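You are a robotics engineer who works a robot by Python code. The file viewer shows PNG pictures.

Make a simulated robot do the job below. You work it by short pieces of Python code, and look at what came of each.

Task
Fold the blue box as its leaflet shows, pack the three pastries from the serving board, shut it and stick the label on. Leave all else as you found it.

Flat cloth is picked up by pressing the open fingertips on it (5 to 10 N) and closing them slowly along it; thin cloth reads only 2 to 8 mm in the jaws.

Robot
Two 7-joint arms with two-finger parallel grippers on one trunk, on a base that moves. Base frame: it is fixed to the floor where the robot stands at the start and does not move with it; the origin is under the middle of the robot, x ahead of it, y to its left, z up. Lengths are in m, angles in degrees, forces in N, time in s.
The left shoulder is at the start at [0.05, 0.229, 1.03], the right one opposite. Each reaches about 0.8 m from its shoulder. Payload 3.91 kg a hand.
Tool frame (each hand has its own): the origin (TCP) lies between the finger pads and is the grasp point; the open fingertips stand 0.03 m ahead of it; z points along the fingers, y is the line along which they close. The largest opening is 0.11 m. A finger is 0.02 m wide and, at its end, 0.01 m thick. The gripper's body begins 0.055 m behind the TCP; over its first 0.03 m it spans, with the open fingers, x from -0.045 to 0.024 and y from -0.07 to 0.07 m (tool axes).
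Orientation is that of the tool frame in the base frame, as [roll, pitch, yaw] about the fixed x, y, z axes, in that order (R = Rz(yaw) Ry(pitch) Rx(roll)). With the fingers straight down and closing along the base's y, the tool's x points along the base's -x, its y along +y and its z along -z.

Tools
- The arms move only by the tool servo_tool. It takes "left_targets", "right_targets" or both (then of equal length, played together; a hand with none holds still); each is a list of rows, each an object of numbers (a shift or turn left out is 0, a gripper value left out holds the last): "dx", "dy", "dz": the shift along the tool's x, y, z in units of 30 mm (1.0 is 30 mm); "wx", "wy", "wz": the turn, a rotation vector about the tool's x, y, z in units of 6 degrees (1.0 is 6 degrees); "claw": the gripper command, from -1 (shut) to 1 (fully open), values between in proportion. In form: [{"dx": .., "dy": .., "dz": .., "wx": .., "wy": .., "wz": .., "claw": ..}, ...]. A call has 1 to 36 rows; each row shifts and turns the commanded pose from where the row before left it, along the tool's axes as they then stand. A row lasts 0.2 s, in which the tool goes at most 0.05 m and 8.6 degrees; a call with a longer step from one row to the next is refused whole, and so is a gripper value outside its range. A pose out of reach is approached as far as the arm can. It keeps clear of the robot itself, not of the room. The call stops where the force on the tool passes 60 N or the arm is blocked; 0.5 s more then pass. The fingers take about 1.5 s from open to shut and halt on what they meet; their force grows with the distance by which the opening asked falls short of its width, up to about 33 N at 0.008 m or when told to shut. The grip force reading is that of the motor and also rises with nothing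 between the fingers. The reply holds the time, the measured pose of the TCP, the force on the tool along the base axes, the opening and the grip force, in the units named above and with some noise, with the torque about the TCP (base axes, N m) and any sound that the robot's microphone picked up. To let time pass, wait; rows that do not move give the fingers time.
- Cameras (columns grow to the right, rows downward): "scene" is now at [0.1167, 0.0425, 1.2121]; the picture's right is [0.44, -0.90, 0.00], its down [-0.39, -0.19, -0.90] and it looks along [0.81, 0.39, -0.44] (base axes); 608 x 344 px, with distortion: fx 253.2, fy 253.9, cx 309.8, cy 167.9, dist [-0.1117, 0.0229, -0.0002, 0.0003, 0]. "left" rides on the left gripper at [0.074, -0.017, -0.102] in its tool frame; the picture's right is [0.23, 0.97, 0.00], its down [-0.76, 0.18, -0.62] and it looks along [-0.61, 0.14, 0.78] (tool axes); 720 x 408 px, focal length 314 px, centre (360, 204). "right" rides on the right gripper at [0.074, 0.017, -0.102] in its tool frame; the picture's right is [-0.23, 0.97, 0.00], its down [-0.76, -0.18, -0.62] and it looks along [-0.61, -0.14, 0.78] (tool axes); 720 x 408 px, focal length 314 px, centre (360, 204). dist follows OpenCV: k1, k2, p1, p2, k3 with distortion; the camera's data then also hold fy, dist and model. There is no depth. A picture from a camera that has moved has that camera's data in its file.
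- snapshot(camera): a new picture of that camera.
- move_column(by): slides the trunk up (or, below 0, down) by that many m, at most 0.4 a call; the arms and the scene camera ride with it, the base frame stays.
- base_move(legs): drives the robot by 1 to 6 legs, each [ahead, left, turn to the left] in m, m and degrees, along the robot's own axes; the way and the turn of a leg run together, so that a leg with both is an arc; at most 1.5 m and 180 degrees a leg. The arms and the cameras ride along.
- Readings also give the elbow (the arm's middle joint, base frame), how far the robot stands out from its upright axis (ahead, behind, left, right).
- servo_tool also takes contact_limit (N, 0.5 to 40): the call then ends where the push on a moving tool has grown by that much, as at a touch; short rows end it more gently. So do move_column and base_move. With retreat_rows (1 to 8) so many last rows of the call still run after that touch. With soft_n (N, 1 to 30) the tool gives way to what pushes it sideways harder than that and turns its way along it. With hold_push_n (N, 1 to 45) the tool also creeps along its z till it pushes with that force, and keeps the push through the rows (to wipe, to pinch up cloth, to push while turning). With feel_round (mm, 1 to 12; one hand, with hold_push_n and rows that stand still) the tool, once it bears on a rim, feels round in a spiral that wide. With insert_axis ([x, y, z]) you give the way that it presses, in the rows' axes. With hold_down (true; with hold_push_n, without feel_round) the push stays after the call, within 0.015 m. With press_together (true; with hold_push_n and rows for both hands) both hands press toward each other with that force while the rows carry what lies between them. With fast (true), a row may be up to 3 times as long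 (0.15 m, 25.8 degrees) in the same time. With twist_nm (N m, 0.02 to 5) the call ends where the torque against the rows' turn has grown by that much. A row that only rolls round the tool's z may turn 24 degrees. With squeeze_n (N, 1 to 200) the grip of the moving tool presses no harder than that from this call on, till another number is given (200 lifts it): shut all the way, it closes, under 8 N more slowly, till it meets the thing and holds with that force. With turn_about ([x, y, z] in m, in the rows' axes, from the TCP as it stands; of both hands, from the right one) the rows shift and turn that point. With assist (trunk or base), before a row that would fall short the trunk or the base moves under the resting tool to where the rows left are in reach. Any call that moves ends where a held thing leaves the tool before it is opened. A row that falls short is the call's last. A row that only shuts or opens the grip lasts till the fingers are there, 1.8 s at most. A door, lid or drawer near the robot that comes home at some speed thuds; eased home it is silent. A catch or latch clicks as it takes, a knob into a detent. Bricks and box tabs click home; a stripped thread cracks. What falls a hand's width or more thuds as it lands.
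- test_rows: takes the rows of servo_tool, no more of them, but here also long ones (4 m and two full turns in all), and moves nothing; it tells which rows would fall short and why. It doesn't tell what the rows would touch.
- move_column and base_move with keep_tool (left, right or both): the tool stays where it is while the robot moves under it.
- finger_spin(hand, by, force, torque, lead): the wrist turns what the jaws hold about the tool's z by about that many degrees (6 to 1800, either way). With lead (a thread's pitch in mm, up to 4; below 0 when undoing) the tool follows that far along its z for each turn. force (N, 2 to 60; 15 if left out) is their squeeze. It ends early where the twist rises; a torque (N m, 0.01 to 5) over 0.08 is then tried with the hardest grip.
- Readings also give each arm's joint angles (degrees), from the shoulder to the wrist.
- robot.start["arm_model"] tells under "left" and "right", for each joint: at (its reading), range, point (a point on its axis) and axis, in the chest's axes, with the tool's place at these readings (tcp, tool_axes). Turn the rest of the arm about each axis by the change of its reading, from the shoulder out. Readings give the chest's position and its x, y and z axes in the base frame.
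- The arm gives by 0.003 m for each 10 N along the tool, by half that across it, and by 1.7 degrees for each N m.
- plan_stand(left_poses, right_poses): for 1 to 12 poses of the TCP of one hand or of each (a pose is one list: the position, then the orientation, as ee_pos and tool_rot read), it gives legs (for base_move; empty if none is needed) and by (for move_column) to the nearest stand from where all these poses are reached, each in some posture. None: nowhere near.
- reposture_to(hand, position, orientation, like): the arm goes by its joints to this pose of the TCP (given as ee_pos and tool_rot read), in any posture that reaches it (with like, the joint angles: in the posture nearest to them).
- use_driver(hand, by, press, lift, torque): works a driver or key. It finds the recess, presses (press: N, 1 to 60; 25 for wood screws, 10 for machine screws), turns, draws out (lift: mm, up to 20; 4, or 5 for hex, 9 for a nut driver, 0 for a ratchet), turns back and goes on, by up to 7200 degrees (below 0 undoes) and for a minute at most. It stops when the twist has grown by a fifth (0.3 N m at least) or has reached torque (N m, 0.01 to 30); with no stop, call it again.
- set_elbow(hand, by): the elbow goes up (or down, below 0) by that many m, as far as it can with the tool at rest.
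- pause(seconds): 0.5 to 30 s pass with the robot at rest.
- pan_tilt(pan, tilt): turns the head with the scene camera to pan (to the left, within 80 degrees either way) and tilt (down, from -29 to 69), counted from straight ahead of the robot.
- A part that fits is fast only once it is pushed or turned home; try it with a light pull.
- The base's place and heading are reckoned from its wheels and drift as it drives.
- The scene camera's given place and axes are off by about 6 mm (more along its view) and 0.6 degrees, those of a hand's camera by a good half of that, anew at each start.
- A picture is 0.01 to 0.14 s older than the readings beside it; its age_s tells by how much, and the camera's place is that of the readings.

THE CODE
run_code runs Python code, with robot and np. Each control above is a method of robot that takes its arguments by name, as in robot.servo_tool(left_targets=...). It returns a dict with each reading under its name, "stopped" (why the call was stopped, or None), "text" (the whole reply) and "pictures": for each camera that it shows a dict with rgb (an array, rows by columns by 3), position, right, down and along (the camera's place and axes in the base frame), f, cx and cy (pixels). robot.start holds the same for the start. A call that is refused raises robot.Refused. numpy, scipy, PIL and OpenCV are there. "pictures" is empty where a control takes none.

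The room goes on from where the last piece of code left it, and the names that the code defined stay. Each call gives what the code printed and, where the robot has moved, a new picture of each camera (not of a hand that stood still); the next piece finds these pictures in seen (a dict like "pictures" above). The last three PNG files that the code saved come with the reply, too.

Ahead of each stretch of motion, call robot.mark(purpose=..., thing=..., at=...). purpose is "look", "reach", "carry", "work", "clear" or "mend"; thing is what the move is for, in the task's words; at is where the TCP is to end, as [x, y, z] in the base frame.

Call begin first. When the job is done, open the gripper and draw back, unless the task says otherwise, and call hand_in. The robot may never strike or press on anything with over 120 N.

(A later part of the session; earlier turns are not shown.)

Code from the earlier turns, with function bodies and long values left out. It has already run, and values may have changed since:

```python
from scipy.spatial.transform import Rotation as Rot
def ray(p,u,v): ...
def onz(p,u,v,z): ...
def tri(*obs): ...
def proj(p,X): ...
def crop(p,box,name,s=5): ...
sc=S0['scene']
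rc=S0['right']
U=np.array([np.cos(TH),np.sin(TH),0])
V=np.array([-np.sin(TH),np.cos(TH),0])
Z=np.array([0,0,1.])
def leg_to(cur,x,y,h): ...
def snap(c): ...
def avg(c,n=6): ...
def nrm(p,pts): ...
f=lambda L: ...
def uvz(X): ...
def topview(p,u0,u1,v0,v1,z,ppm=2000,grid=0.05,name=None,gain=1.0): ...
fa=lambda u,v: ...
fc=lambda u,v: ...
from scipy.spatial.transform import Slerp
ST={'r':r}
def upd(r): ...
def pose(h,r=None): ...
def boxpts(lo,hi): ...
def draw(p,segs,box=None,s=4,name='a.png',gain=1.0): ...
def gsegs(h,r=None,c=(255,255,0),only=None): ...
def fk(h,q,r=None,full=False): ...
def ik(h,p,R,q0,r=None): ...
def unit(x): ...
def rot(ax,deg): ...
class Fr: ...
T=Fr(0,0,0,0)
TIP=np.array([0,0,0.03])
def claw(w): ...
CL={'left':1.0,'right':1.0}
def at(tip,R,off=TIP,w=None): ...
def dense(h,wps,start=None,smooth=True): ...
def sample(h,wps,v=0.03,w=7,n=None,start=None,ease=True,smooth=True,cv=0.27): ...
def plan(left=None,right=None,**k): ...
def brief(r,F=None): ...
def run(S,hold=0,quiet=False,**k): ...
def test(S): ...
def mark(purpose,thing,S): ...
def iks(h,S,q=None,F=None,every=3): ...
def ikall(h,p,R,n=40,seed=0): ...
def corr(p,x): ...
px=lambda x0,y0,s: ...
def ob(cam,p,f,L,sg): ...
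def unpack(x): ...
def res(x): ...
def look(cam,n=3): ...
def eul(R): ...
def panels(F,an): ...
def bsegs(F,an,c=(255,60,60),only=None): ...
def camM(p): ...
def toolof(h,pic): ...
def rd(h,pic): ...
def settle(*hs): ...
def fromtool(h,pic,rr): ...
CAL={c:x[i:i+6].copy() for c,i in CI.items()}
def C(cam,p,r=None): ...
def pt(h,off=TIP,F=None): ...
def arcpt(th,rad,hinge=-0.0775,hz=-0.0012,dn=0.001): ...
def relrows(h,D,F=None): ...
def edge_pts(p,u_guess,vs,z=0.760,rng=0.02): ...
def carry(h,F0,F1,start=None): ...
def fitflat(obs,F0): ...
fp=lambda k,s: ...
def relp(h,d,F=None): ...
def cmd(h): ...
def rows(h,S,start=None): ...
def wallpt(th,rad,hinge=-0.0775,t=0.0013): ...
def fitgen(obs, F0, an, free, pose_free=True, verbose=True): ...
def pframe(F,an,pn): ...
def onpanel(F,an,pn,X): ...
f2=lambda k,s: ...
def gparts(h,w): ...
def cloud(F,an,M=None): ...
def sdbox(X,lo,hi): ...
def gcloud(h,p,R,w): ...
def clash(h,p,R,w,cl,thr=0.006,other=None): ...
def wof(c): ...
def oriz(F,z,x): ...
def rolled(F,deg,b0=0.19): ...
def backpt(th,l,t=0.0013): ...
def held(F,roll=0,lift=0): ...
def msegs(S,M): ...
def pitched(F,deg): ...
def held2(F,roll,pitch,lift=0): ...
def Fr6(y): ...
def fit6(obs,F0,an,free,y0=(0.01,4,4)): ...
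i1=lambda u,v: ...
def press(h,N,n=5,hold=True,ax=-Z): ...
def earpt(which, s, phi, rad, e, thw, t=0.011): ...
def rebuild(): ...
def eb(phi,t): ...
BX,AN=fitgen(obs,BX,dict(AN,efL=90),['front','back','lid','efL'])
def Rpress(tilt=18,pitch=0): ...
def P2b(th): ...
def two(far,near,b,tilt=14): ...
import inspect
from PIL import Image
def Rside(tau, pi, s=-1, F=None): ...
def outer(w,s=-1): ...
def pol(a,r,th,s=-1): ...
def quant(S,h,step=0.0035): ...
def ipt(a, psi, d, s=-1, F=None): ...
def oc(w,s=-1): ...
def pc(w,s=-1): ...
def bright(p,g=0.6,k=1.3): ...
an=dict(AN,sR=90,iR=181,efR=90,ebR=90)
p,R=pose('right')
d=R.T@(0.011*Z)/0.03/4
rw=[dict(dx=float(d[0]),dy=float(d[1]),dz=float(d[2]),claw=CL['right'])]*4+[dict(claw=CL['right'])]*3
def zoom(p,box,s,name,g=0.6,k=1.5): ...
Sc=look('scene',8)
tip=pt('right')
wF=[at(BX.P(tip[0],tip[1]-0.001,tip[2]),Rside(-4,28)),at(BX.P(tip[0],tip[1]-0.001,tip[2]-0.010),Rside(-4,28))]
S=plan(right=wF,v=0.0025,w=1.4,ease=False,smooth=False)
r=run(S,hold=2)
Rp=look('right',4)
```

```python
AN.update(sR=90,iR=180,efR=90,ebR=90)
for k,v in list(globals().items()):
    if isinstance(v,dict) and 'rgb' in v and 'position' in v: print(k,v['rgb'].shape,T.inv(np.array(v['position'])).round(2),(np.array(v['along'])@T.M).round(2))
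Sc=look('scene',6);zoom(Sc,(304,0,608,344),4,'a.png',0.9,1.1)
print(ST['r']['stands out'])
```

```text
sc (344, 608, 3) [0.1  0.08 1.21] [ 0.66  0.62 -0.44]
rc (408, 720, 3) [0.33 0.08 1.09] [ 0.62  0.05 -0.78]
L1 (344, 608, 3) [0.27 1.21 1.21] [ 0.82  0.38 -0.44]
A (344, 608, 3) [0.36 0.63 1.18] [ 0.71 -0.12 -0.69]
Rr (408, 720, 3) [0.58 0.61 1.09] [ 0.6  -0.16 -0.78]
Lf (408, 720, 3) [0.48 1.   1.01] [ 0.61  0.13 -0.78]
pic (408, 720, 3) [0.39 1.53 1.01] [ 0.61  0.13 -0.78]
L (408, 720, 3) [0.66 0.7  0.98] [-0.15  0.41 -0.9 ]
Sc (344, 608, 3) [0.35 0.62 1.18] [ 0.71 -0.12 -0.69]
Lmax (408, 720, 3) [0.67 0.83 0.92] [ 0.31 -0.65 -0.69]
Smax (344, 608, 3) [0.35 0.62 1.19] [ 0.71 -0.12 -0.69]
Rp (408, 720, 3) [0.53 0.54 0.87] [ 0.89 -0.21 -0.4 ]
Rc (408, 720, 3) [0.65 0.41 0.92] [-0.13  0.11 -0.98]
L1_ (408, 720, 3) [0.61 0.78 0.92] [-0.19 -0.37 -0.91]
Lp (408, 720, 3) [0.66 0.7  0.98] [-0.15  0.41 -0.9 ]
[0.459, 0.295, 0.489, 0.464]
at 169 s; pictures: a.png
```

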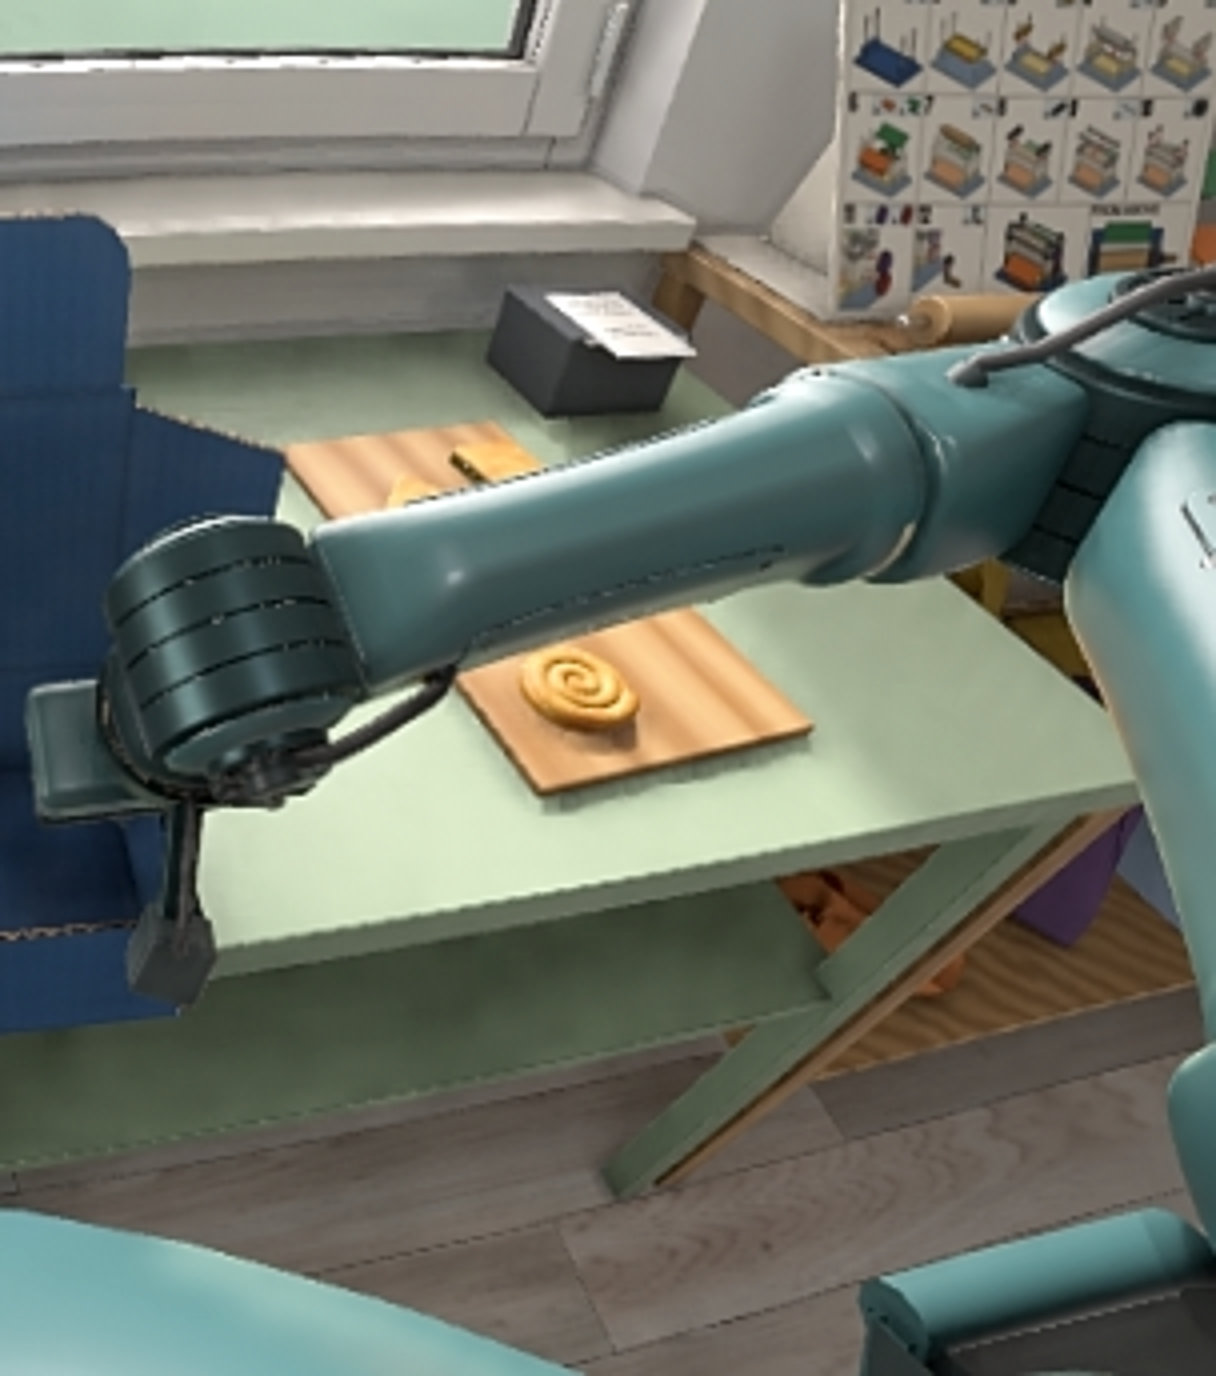

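```python
zoom(rc,(0,0,720,408),2,'a.png',1,1);zoom(sc,(400,100,608,280),7,'b.png',1,1);zoom(Sc,(415,60,495,115),16,'c.png',0.9,1.0)
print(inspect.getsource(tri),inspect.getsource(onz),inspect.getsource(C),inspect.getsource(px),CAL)
```

```text
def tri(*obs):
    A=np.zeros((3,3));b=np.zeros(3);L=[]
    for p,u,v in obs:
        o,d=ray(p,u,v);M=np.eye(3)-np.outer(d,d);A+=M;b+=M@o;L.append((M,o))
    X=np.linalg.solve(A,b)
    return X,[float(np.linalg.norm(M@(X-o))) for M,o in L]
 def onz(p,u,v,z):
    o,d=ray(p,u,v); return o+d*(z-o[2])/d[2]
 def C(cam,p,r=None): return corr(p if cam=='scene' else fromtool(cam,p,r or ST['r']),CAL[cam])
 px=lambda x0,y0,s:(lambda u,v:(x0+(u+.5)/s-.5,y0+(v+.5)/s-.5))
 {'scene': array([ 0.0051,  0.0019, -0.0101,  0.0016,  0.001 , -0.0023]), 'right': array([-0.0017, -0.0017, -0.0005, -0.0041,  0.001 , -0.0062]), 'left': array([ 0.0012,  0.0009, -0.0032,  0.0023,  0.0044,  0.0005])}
at 169 s; pictures: a.png, b.png, c.png
```

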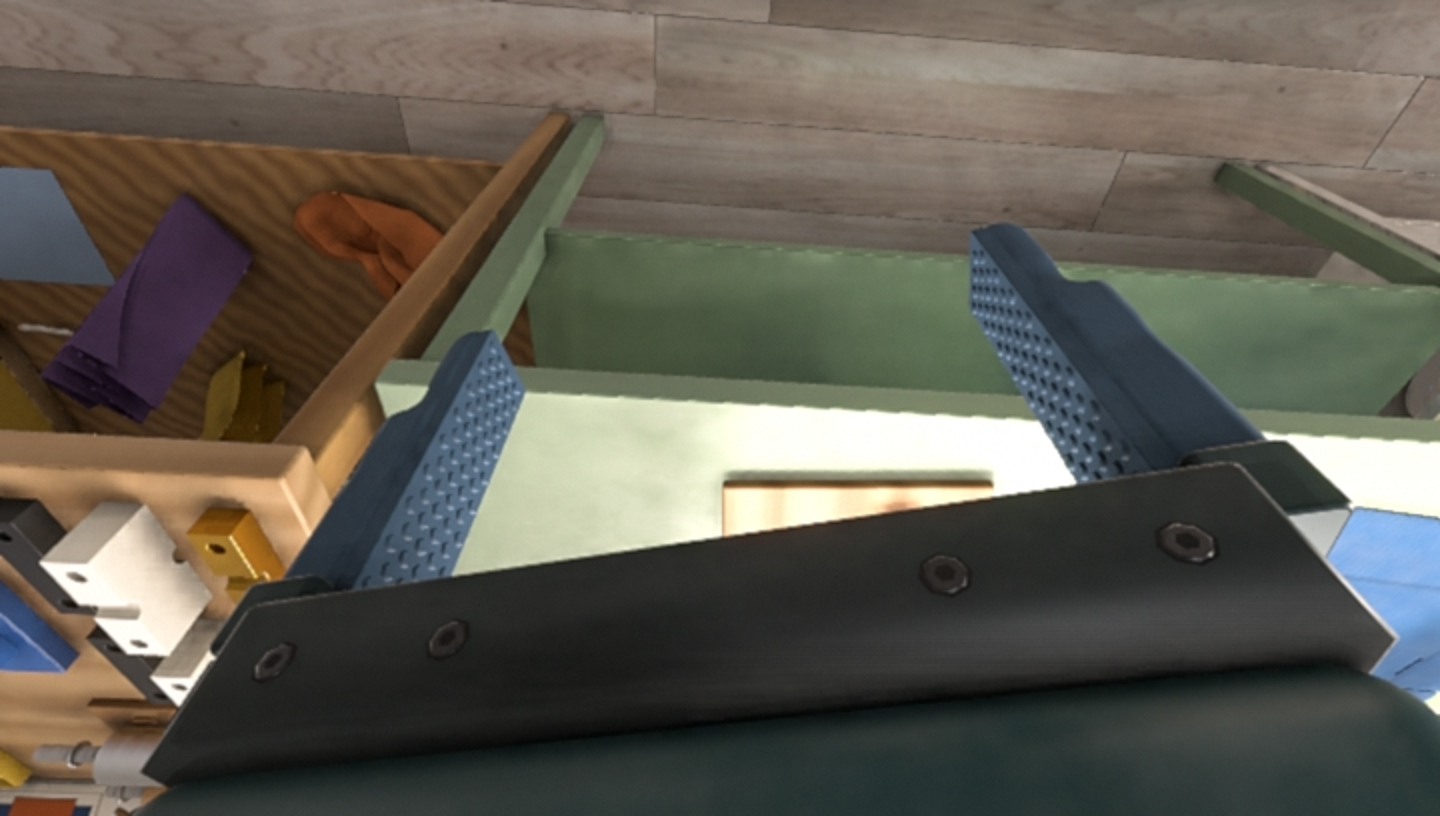

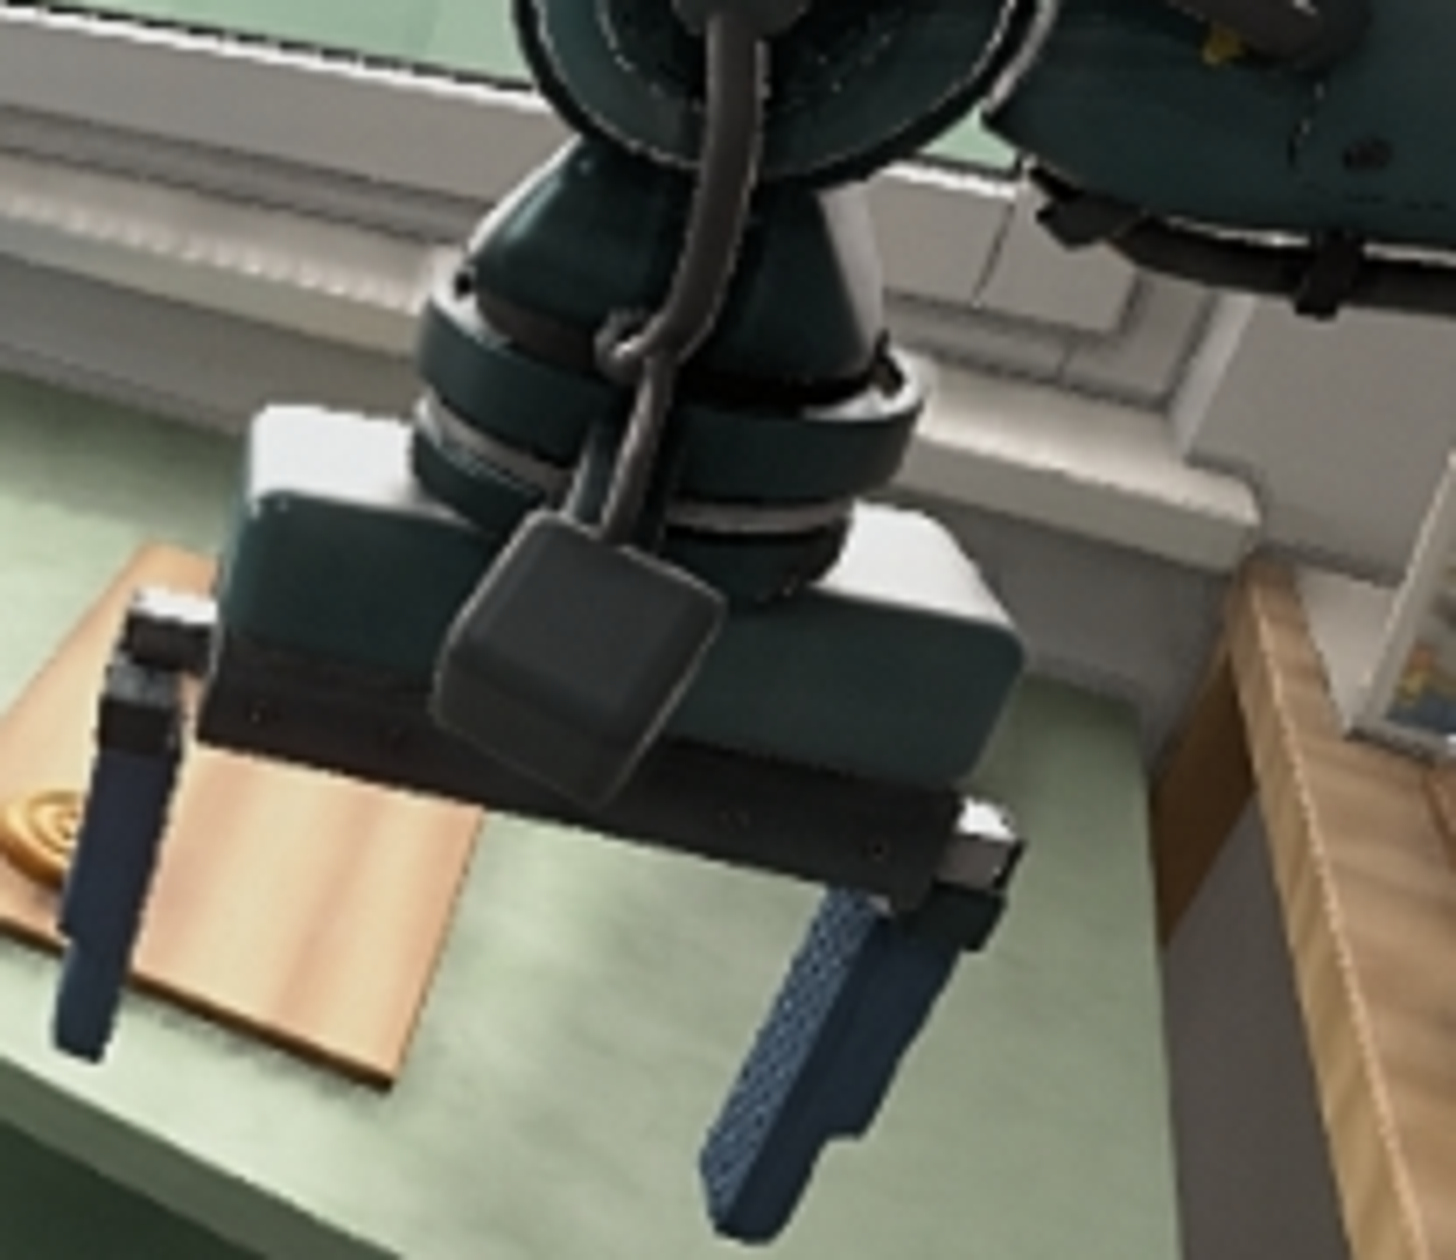

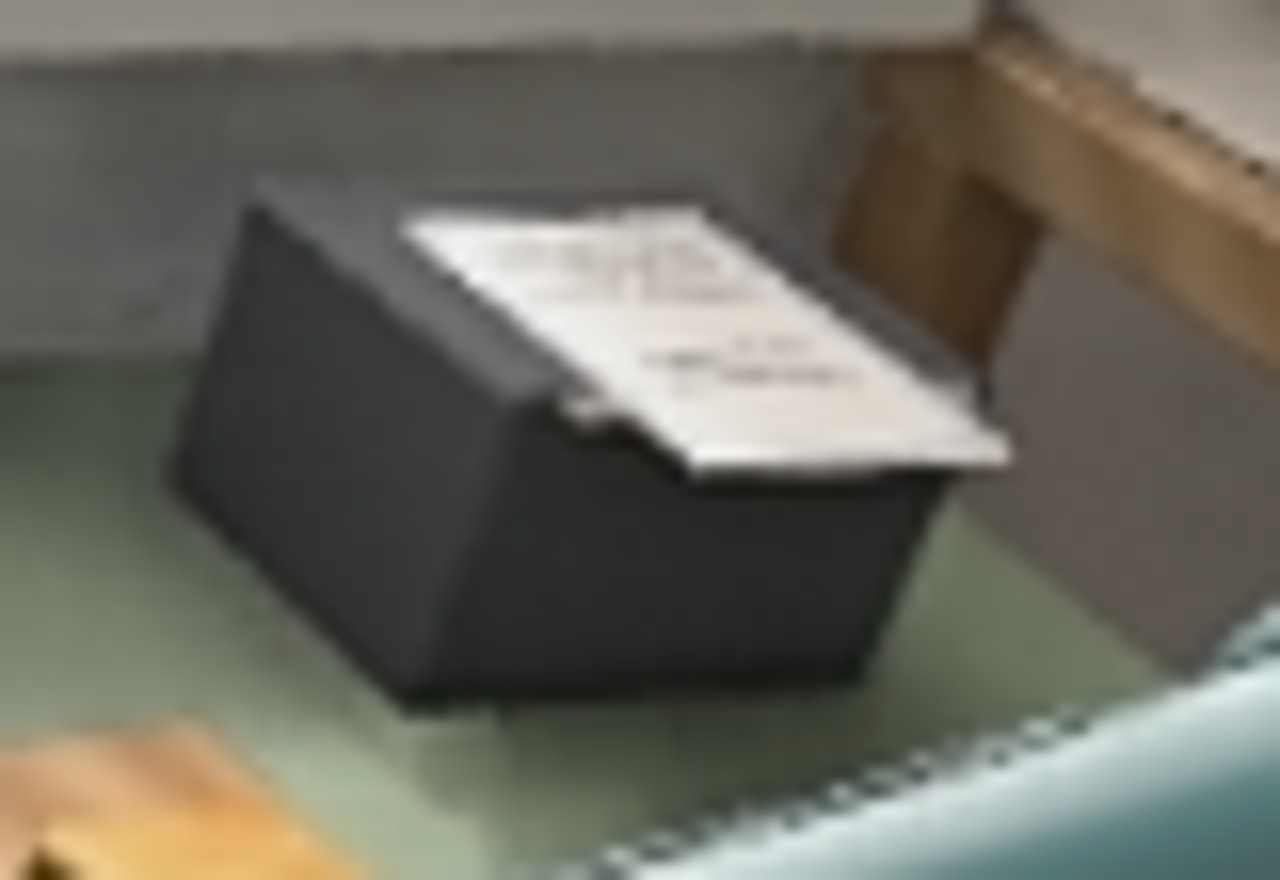

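```python
g=px(415,60,16)
bot={'FL':(403,712),'FR':(860,685),'BL':(168,482)}
B_={k:onz(Sc,*g(*v),0.760) for k,v in bot.items()}
for k in B_: print(k,T.inv(B_[k]))
def above(p,X,uv):
    o,d=ray(p,*uv);t=((X-o)[:2]@d[:2])/(d[:2]@d[:2]);return o+t*d
print('top FL',T.inv(above(Sc,B_['FL'],g(515,402))),'top BL',T.inv(above(Sc,B_['BL'],g(255,195))))
for z in (0.83,0.835,0.84):
    print(z,[T.inv(onz(Sc,*g(*v),z))[:2].round(3).tolist() for v in [(692,470),(1015,462),(700,208),(402,222)]])
```

```text
FL [1.0292 0.0542 0.76  ]
FR [ 1.0289 -0.0638  0.76  ]
BL [1.137  0.0526 0.76  ]
top FL [1.0292 0.0543 0.8324] top BL [1.1371 0.0527 0.8307]
0.83 [[1.001, 0.029], [0.999, -0.049], [1.125, -0.057], [1.122, 0.024]]
0.835 [[0.992, 0.038], [0.99, -0.039], [1.114, -0.047], [1.111, 0.032]]
0.84 [[0.983, 0.046], [0.981, -0.03], [1.103, -0.038], [1.1, 0.041]]
at 169 s; pictures: none, as the robot has not moved
```

```python
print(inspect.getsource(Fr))
Sc=look('scene',6);draw(bright(Sc),bsegs(BX,AN),(115,50,425,290),5,'a.png')
```

```text
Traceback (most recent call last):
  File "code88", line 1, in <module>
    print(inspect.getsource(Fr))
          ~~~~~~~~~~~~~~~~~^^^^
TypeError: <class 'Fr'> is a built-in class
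at 169 s; pictures: none, as the robot has not moved
```

```python
print({k:v for k,v in vars(BX).items()})
Sc=look('scene',6);draw(bright(Sc),bsegs(BX,AN),(115,50,425,290),5,'a.png')
```

```text
{'u': np.float64(0.635401736674277), 'v': np.float64(0.6315900542463497), 'z': 0.7625, 'ang': np.float64(-3.833687565228145), 'o': array([0.7938, 0.4155, 0.7625]), 'M': array([[ 0.9334,  0.3589,  0.    ],
       [-0.3589,  0.9334,  0.    ],
       [ 0.    ,  0.    ,  1.    ]]), 'a': array([ 0.9334, -0.3589,  0.    ]), 'b': array([0.3589, 0.9334, 0.    ])}
at 169 s; pictures: a.png
```

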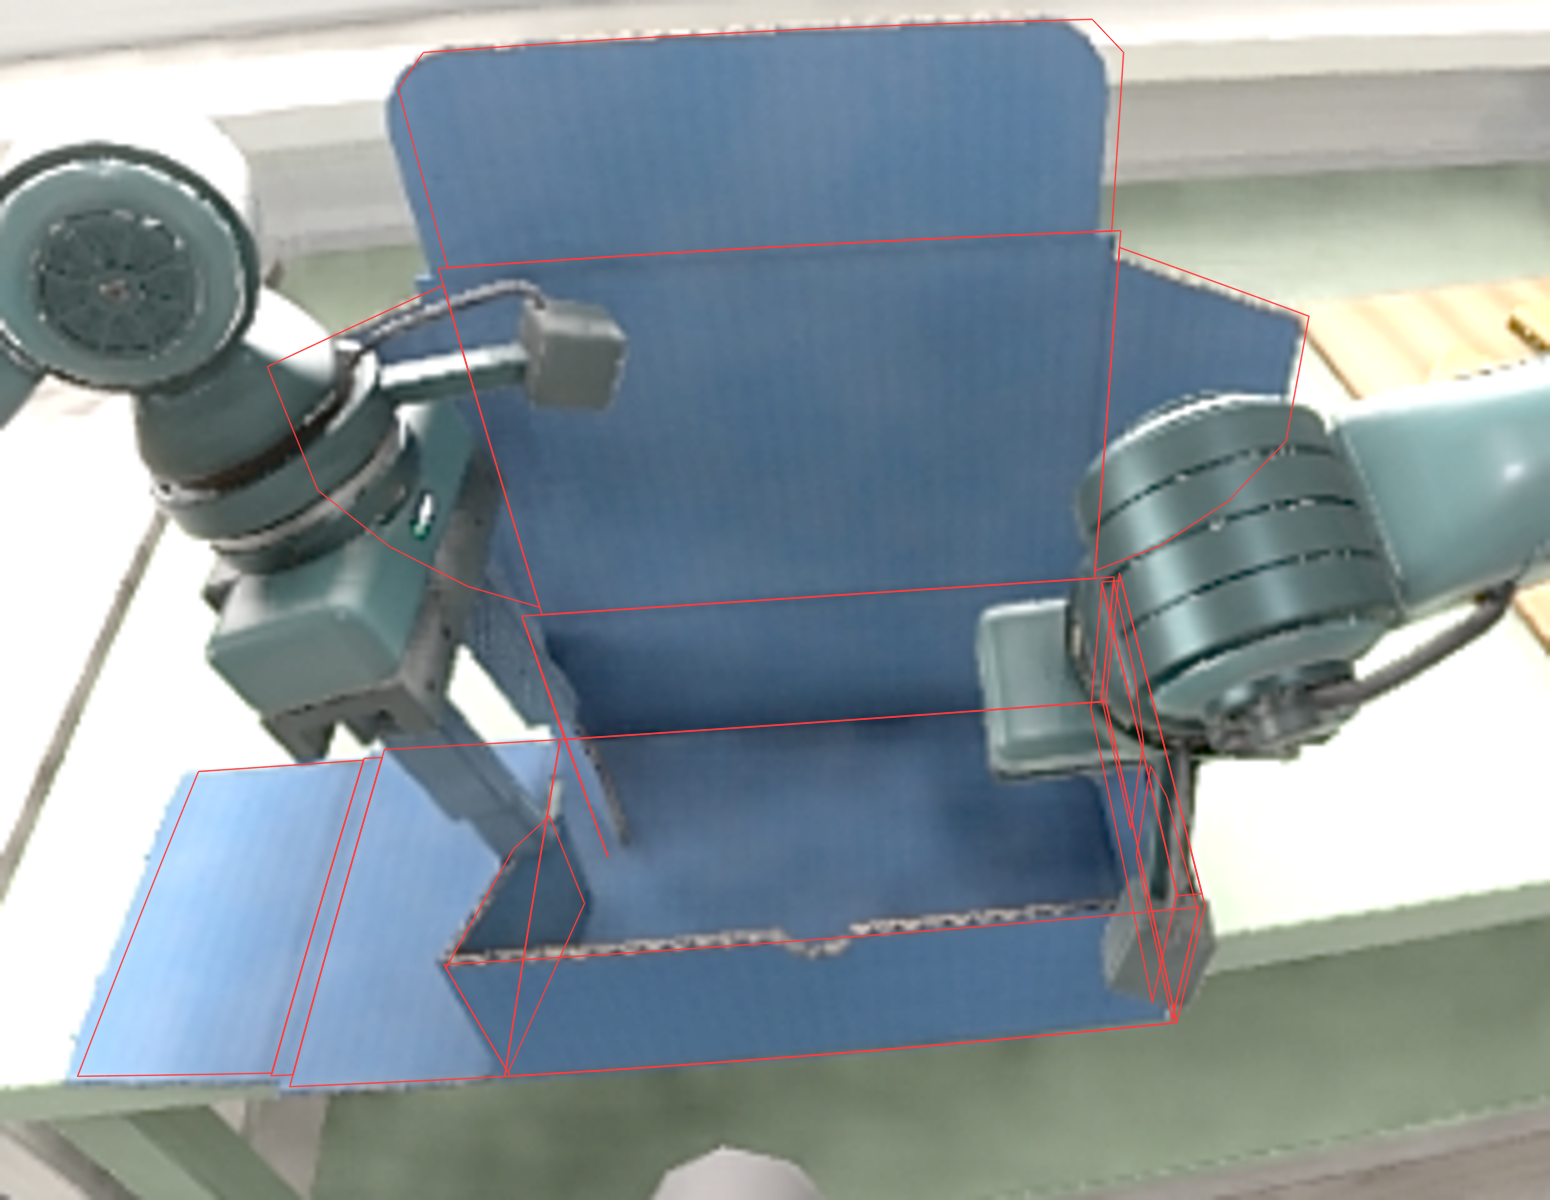

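```python
g=px(115,50,5)
obs=[(Sc,None,(-0.0705,0.279),g(68,1081)),(Sc,None,(0.0705,0.279),g(188,773)),(Sc,None,(-0.0775,0.1975),g(280,1090)),(Sc,None,(0.0775,0.1975),g(374,751)),(Sc,None,(-0.0775,-0.119),g(1168,1021))]
BX,_=fitgen(obs,BX,AN,[])
print(pt('right'),pt('left'))
# box poses: lifted (before the base step) and final (after it)
DU,DV=0.015,-0.18
FL=Fr(0.685-DU,0.475-DV,0.7625+0.062,-0.5)
pr,Rr_=pose('right');tipr=pt('right')
Rn=Rside(-1.5,28);start=(BX.P(*tipr)-Rn@TIP,Rn)
Fm=Fr(BX.u+0.002,BX.v,0.7625+0.012,BX.ang)
wR=[(start[0],start[1],0.005),carry('right',BX,Fm,start),carry('right',BX,FL,start)]
WL=0.048
Rl0=pose('left')[1];Rl1=Rside(35,15,s=1,F=FL)
Rm=Slerp([0,1],Rot.from_matrix([Rl0,Rl1]))
wL=[at(BX.P(0.0,0.112,0.105),Rm(0.02).as_matrix()),at(BX.P(0.0,0.17,0.135),Rm(0.22).as_matrix()),at(FL.P(-0.005,0.27,0.05),Rm(0.7).as_matrix()),at(FL.P(0.0,0.302,0.014),Rl1,outer(WL,1)),at(FL.P(0.0,0.290,-0.012),Rl1,outer(WL,1))]
SL=sample('left',wL,v=0.035,w=8);n=len(SL);print(n)
SR=sample('right',wR,v=0.012,w=1.2,n=n-3);SR=[SR[0]]*1+SR+[SR[-1]]*2;SR=[(p,R,claw(0.005)) for p,R,c in SR]
def held(p,R,F0,start):
    Q=R@start[1].T;o=p+Q@(F0.o-start[0]);t=T.inv(o);M=T.M.T@Q@F0.M;return Fr(t[0],t[1],t[2],np.degrees(np.arctan2(M[1,0],M[0,0])))
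for i in range(n):
    F=held(SR[i][0],SR[i][1],BX,start);p,R,c=SL[i]
    print(i,round(F.z-0.7625,3),F.inv(p+R@TIP).round(3),clash('left',p,R,WL,cloud(F,dict(AN,efL=95,ebL=95)),0.012))
q=iks('left',SL);iks('right',SR);test({'left':SL,'right':SR})
```

```text
[ 0.636   0.6354 -3.5551] {} rms 0.35
[ 0.0243 -0.1192  0.0307] [0.002  0.0962 0.0674]
15
0 -0.002 [0.002 0.101 0.083] {'tip/efL': 9, 'tip/ebL': 11}
1 -0.002 [0.001 0.113 0.108] {}
2 -0.001 [-0.     0.135  0.124] {}
3 0.003 [-0.001  0.162  0.131] {}
4 0.013 [-0.001  0.186  0.121] {}
5 0.021 [0.001 0.208 0.112] {}
6 0.029 [0.004 0.228 0.1  ] {}
7 0.036 [0.005 0.248 0.088] {}
8 0.043 [0.006 0.266 0.075] {}
9 0.049 [0.005 0.282 0.062] {}
10 0.055 [0.003 0.3   0.045] {}
11 0.06 [0.001 0.318 0.024] {}
12 0.062 [-0.     0.329  0.003] {}
13 0.062 [ 0.     0.325 -0.019] {}
14 0.062 [ 0.     0.318 -0.032] {'tip/table': 11}
0 [ 79.  43. -72. 115.  94. -90. 158.] err 0.0 0.0 elbow [0.54 1.06 0.99]
3 [ 82.  55. -65. 119.  99. -92. 137.] err 0.0 0.0 elbow [0.5  1.11 1.01]
6 [ 77.  70. -61. 120. 100. -85. 102.] err 0.0 0.0 elbow [0.42 1.15 1.01]
9 [ 70.  83. -61. 116. 106. -73.  63.] err 0.0 0.0 elbow [0.36 1.17 1.02]
12 [ 62.  89. -67. 107. 118. -62.  17.] err 0.0 0.0 elbow [0.33 1.18 1.02]
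14 [ 59.  88. -70. 107. 118. -56.  12.] err 0.0 0.0 elbow [0.33 1.18 1.02]
0 [  95.   37. -104.  131. -121.   85.  -82.] err 0.0 0.0 elbow [0.54 0.23 1.04]
3 [  95.   38. -103.  131. -121.   85.  -82.] err 0.0 0.0 elbow [0.54 0.23 1.04]
6 [  98.   38. -100.  130. -117.   85.  -85.] err 0.0 0.0 elbow [0.54 0.23 1.06]
9 [ 100.   37.  -98.  126. -113.   85.  -89.] err 0.0 0.0 elbow [0.54 0.24 1.07]
12 [ 101.   35.  -97.  122. -111.   85.  -92.] err 0.0 0.0 elbow [0.54 0.25 1.07]
14 [ 101.   35.  -97.  122. -111.   85.  -92.] err 0.0 0.0 elbow [0.54 0.25 1.07]
every row is in reach
at 169 s; pictures: scene
```

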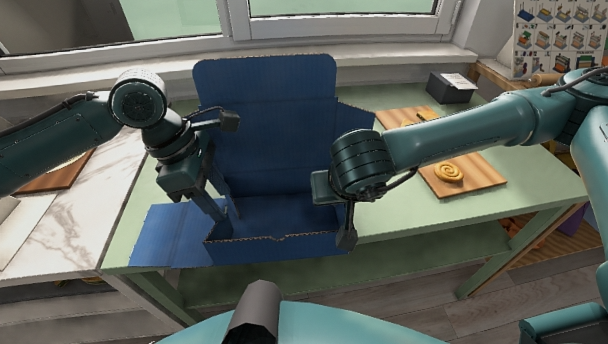

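```python
CMD={'right':(S['right'][-1][0].copy(),S['right'][-1][1].copy())}
_cmd0=cmd
def cmd(h):
    r=ST['r'];f=np.array(r.get(h+'_mean force',r[h+'_ft_force']))
    if CMD.get(h) is not None and (np.linalg.norm(f)>2.0 or np.linalg.norm(r[h+'_torque'])>0.15): return CMD[h]
    return _cmd0(h)
_run0=run
def run(S,hold=0,quiet=False,**k):
    r=_run0(S,hold,quiet,**k)
    for h in S: CMD[h]=None if (r['stopped'] or 'hold_push_n' in k or 'soft_n' in k) else (S[h][-1][0].copy(),S[h][-1][1].copy())
    return r
_press0=press
def press(h,*a,**k):
    CMD[h]=None;return _press0(h,*a,**k)
print(BX.inv(cmd('right')[0]+cmd('right')[1]@TIP),cmd('right')[1][:,2]@BX.M)
tipr=np.array([0.0243,-0.1178,0.0307])
wR=[at(BX.P(*tipr),Rside(-2,28),w=0.005),at(Fm.P(*tipr),Rside(0,28)),at(FL.P(*tipr),Rside(1.5,28,F=FL))]
SL=sample('left',wL[:4],v=0.035,w=8);n=len(SL)
SR=sample('right',wR,v=0.012,w=1.2,n=n-2,start=cmd('right'));SR=[(*cmd('right'),0)]+SR+[SR[-1]];SR=[(p,R,claw(0.0045)) for p,R,c in SR]
print([round(float(p[2]),4) for p,R,c in SR])
S={'left':SL,'right':SR};mark('carry','blue box (back onto the table)',S);r=run(S)
Sc=look('scene',4);draw(bright(Sc),bsegs(FL,AN),(115,20,425,260),5,'a.png')
Lp=look('left',3);draw(bright(Lp),bsegs(FL,AN),(0,0,720,408),2,'b.png')
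```

```text
[ 0.0244 -0.1183  0.0253] [ 0.4692 -0.0639 -0.8808]
[0.8143, 0.8148, 0.817, 0.8207, 0.8267, 0.8335, 0.8403, 0.8475, 0.8549, 0.8627, 0.8709, 0.8784, 0.8817, 0.8817]
stopped: None clock 172.5
   left joints allow a turn about the tool's z of [180.0, -150.0]
   right joints allow a turn about the tool's z of [280.0, -80.0]
  left tip [0.012  0.3558 0.057 ] z [ 0.28 -0.53 -0.8 ] F [0.  0.5 1.2] w 0.0499 g 0.0 q [57.5, 90.2, -63.1, 106.6, 118.5, -61.6, 13.3]
  right tip [ 0.0648 -0.0939  0.0897] z [ 0.46  0.04 -0.89] F [ 0.  -0.6 -1. ] w 0.009 g 18.3 q [99.7, 36.4, -96.1, 122.6, -111.0, 82.6, -91.9]
at 172 s; pictures: scene, right, left, a.png, b.png
```

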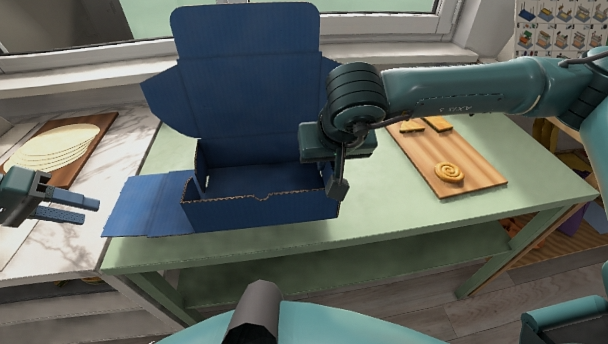

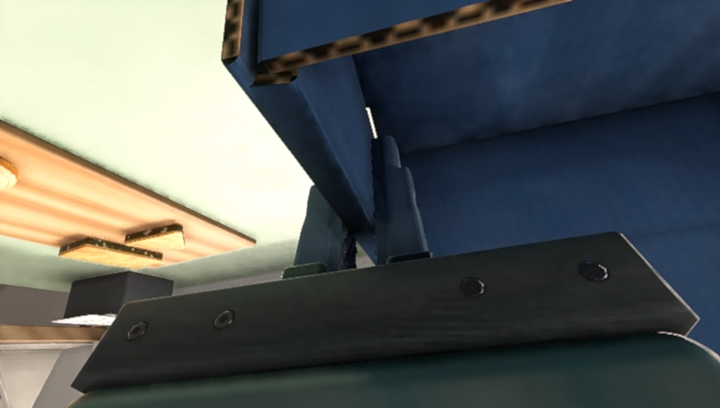

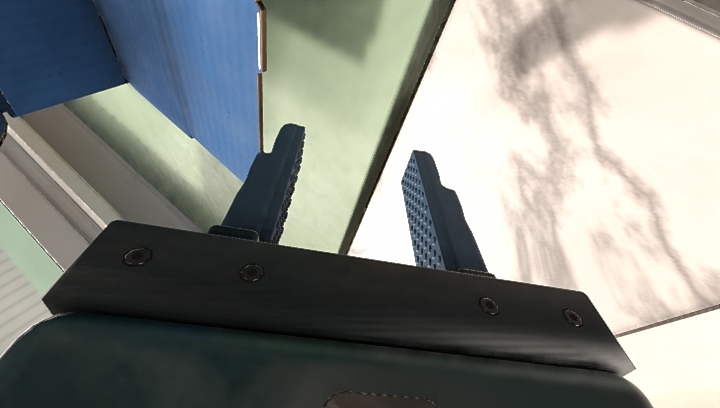

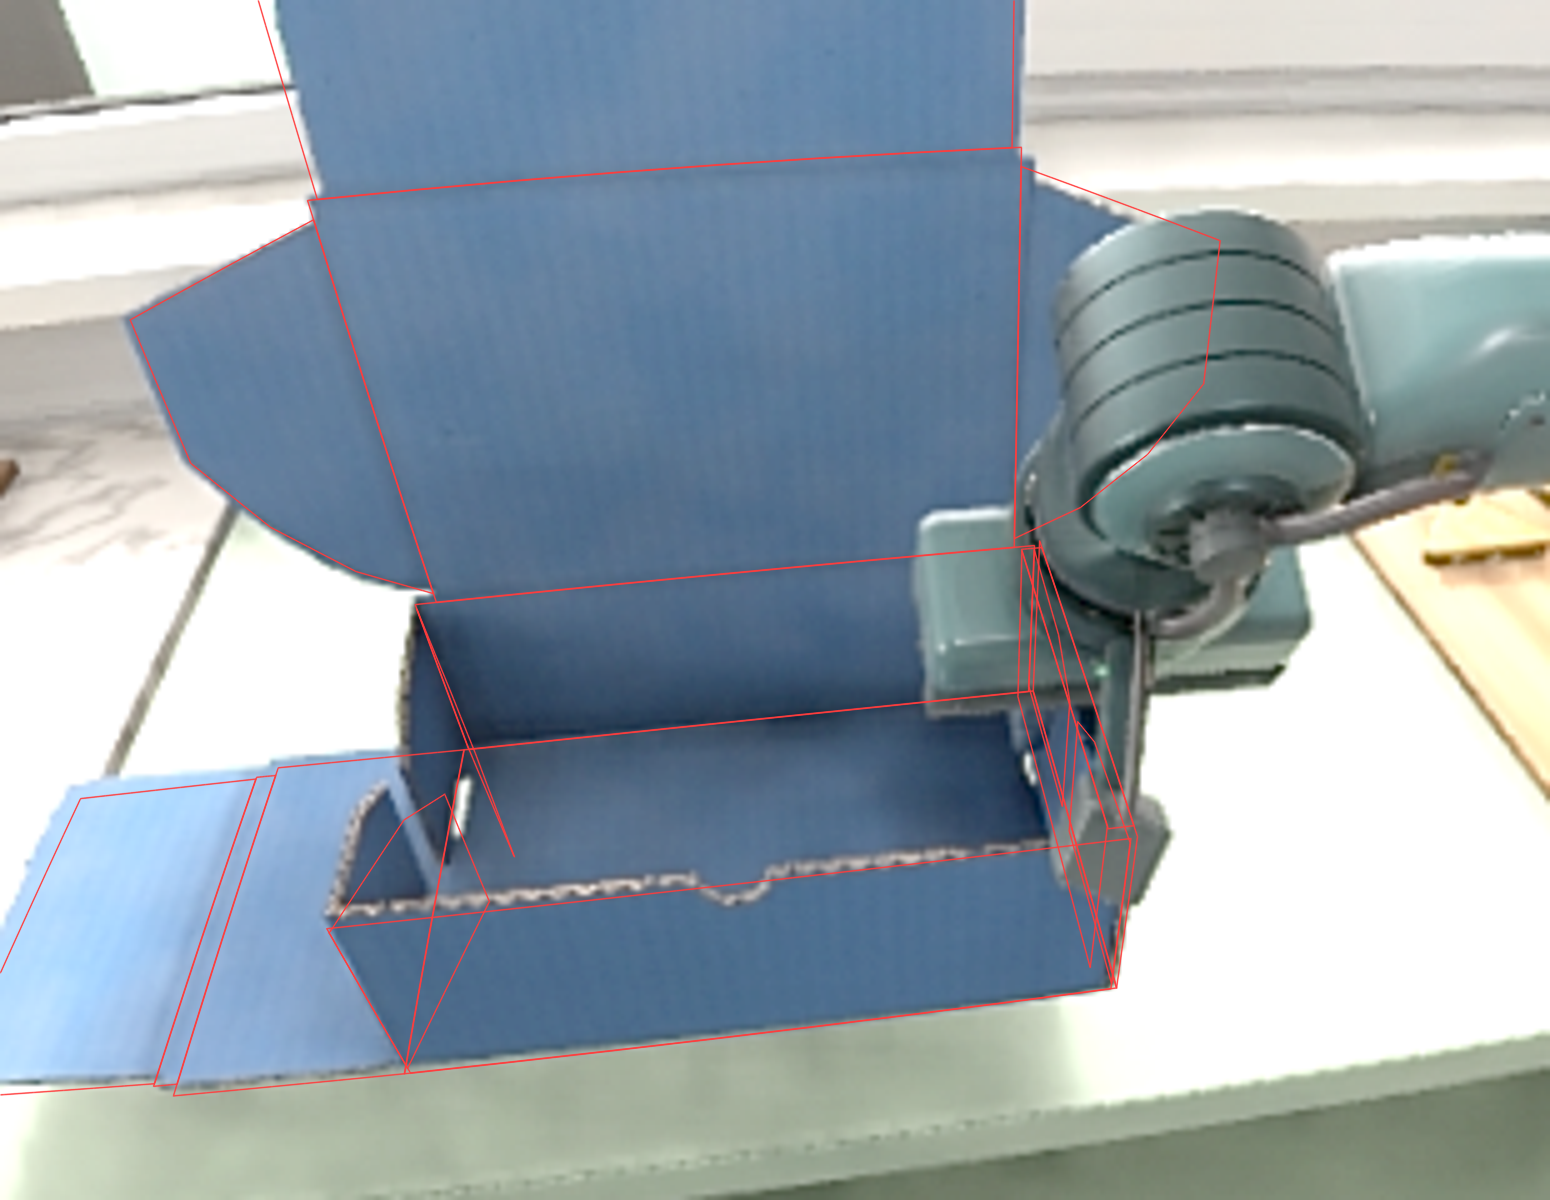

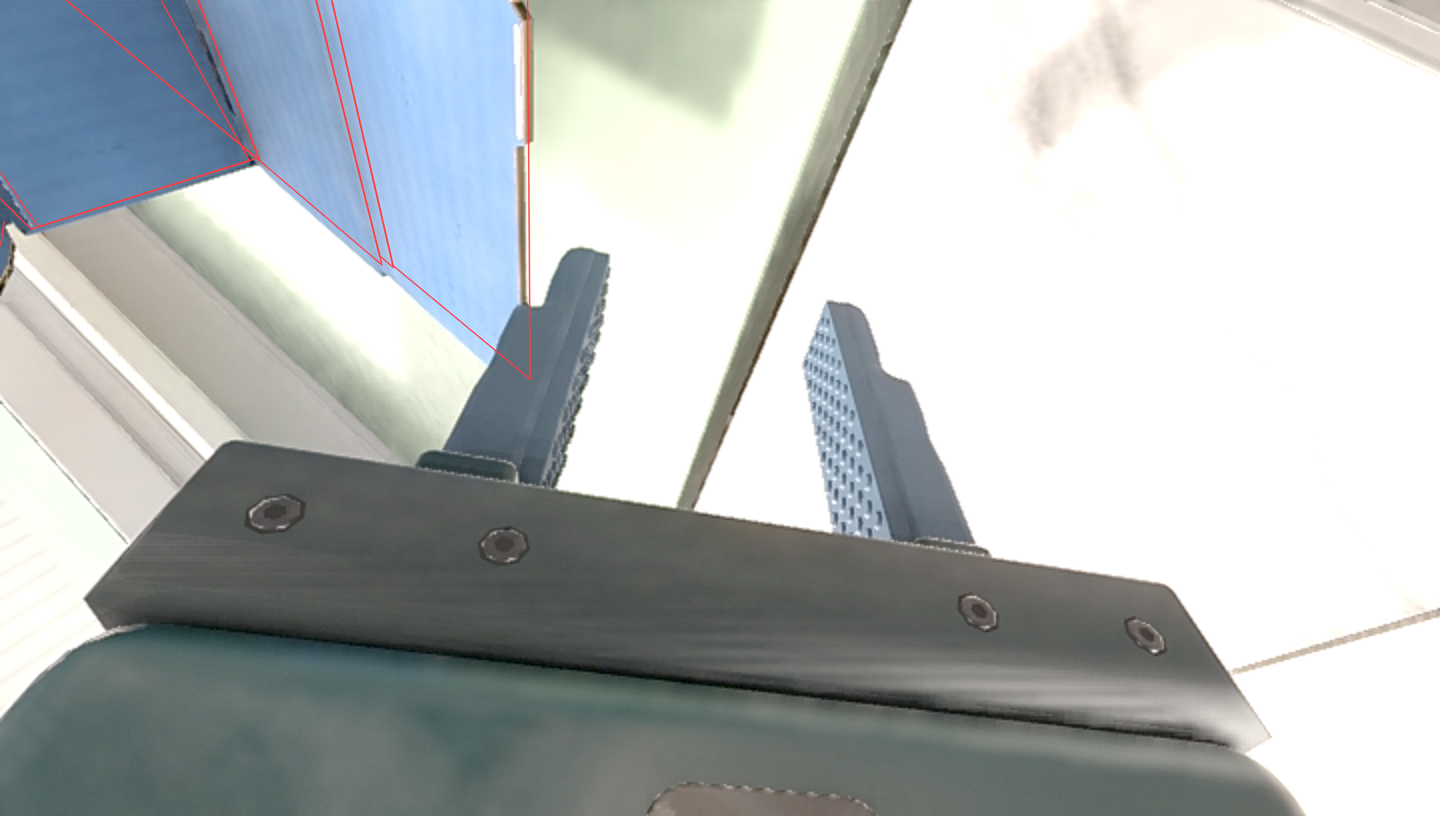

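```python
P0r=look('right',6);P0s=look('scene',8)
zoom(P0r,(0,110,280,340),5,'a.png',1,1);zoom(P0s,(370,95,520,205),9,'b.png',1,1)
pr0=pose('right');base0=ST['r']['robot x, y, heading']
tgt=pose('right')[0]+DU*U+DV*V
robot.mark(purpose='carry',thing='blue box (nearer the serving board)',at=[float(x) for x in tgt])
r=upd(robot.base_move(legs=[[0.018,-0.18,0]]));CMD.clear();brief(r);print(r['robot x, y, heading'],T.inv(np.r_[r['robot x, y, heading'][:2],0]))
Sc=look('scene',6);zoom(Sc,(0,0,608,344),2,'c.png',1,1)
```

```text
stopped: None clock 174.7
  left tip [0.0358 0.1775 0.0548] z [ 0.28 -0.52 -0.8 ] F [-0.3 -0.   0.5] w 0.0499 g 0.0 q [57.5, 90.2, -63.1, 106.6, 118.5, -61.6, 13.3]
  right tip [ 0.0887 -0.2724  0.0884] z [ 0.46  0.04 -0.89] F [-0.   0.4 -0.9] w 0.009 g 18.3 q [99.7, 36.5, -96.1, 122.6, -111.1, 82.6, -92.0]
[0.382, 0.3658, -18.5] [0.2567 0.4624 0.    ]
at 175 s; pictures: scene, right, left, a.png, b.png, c.png
```

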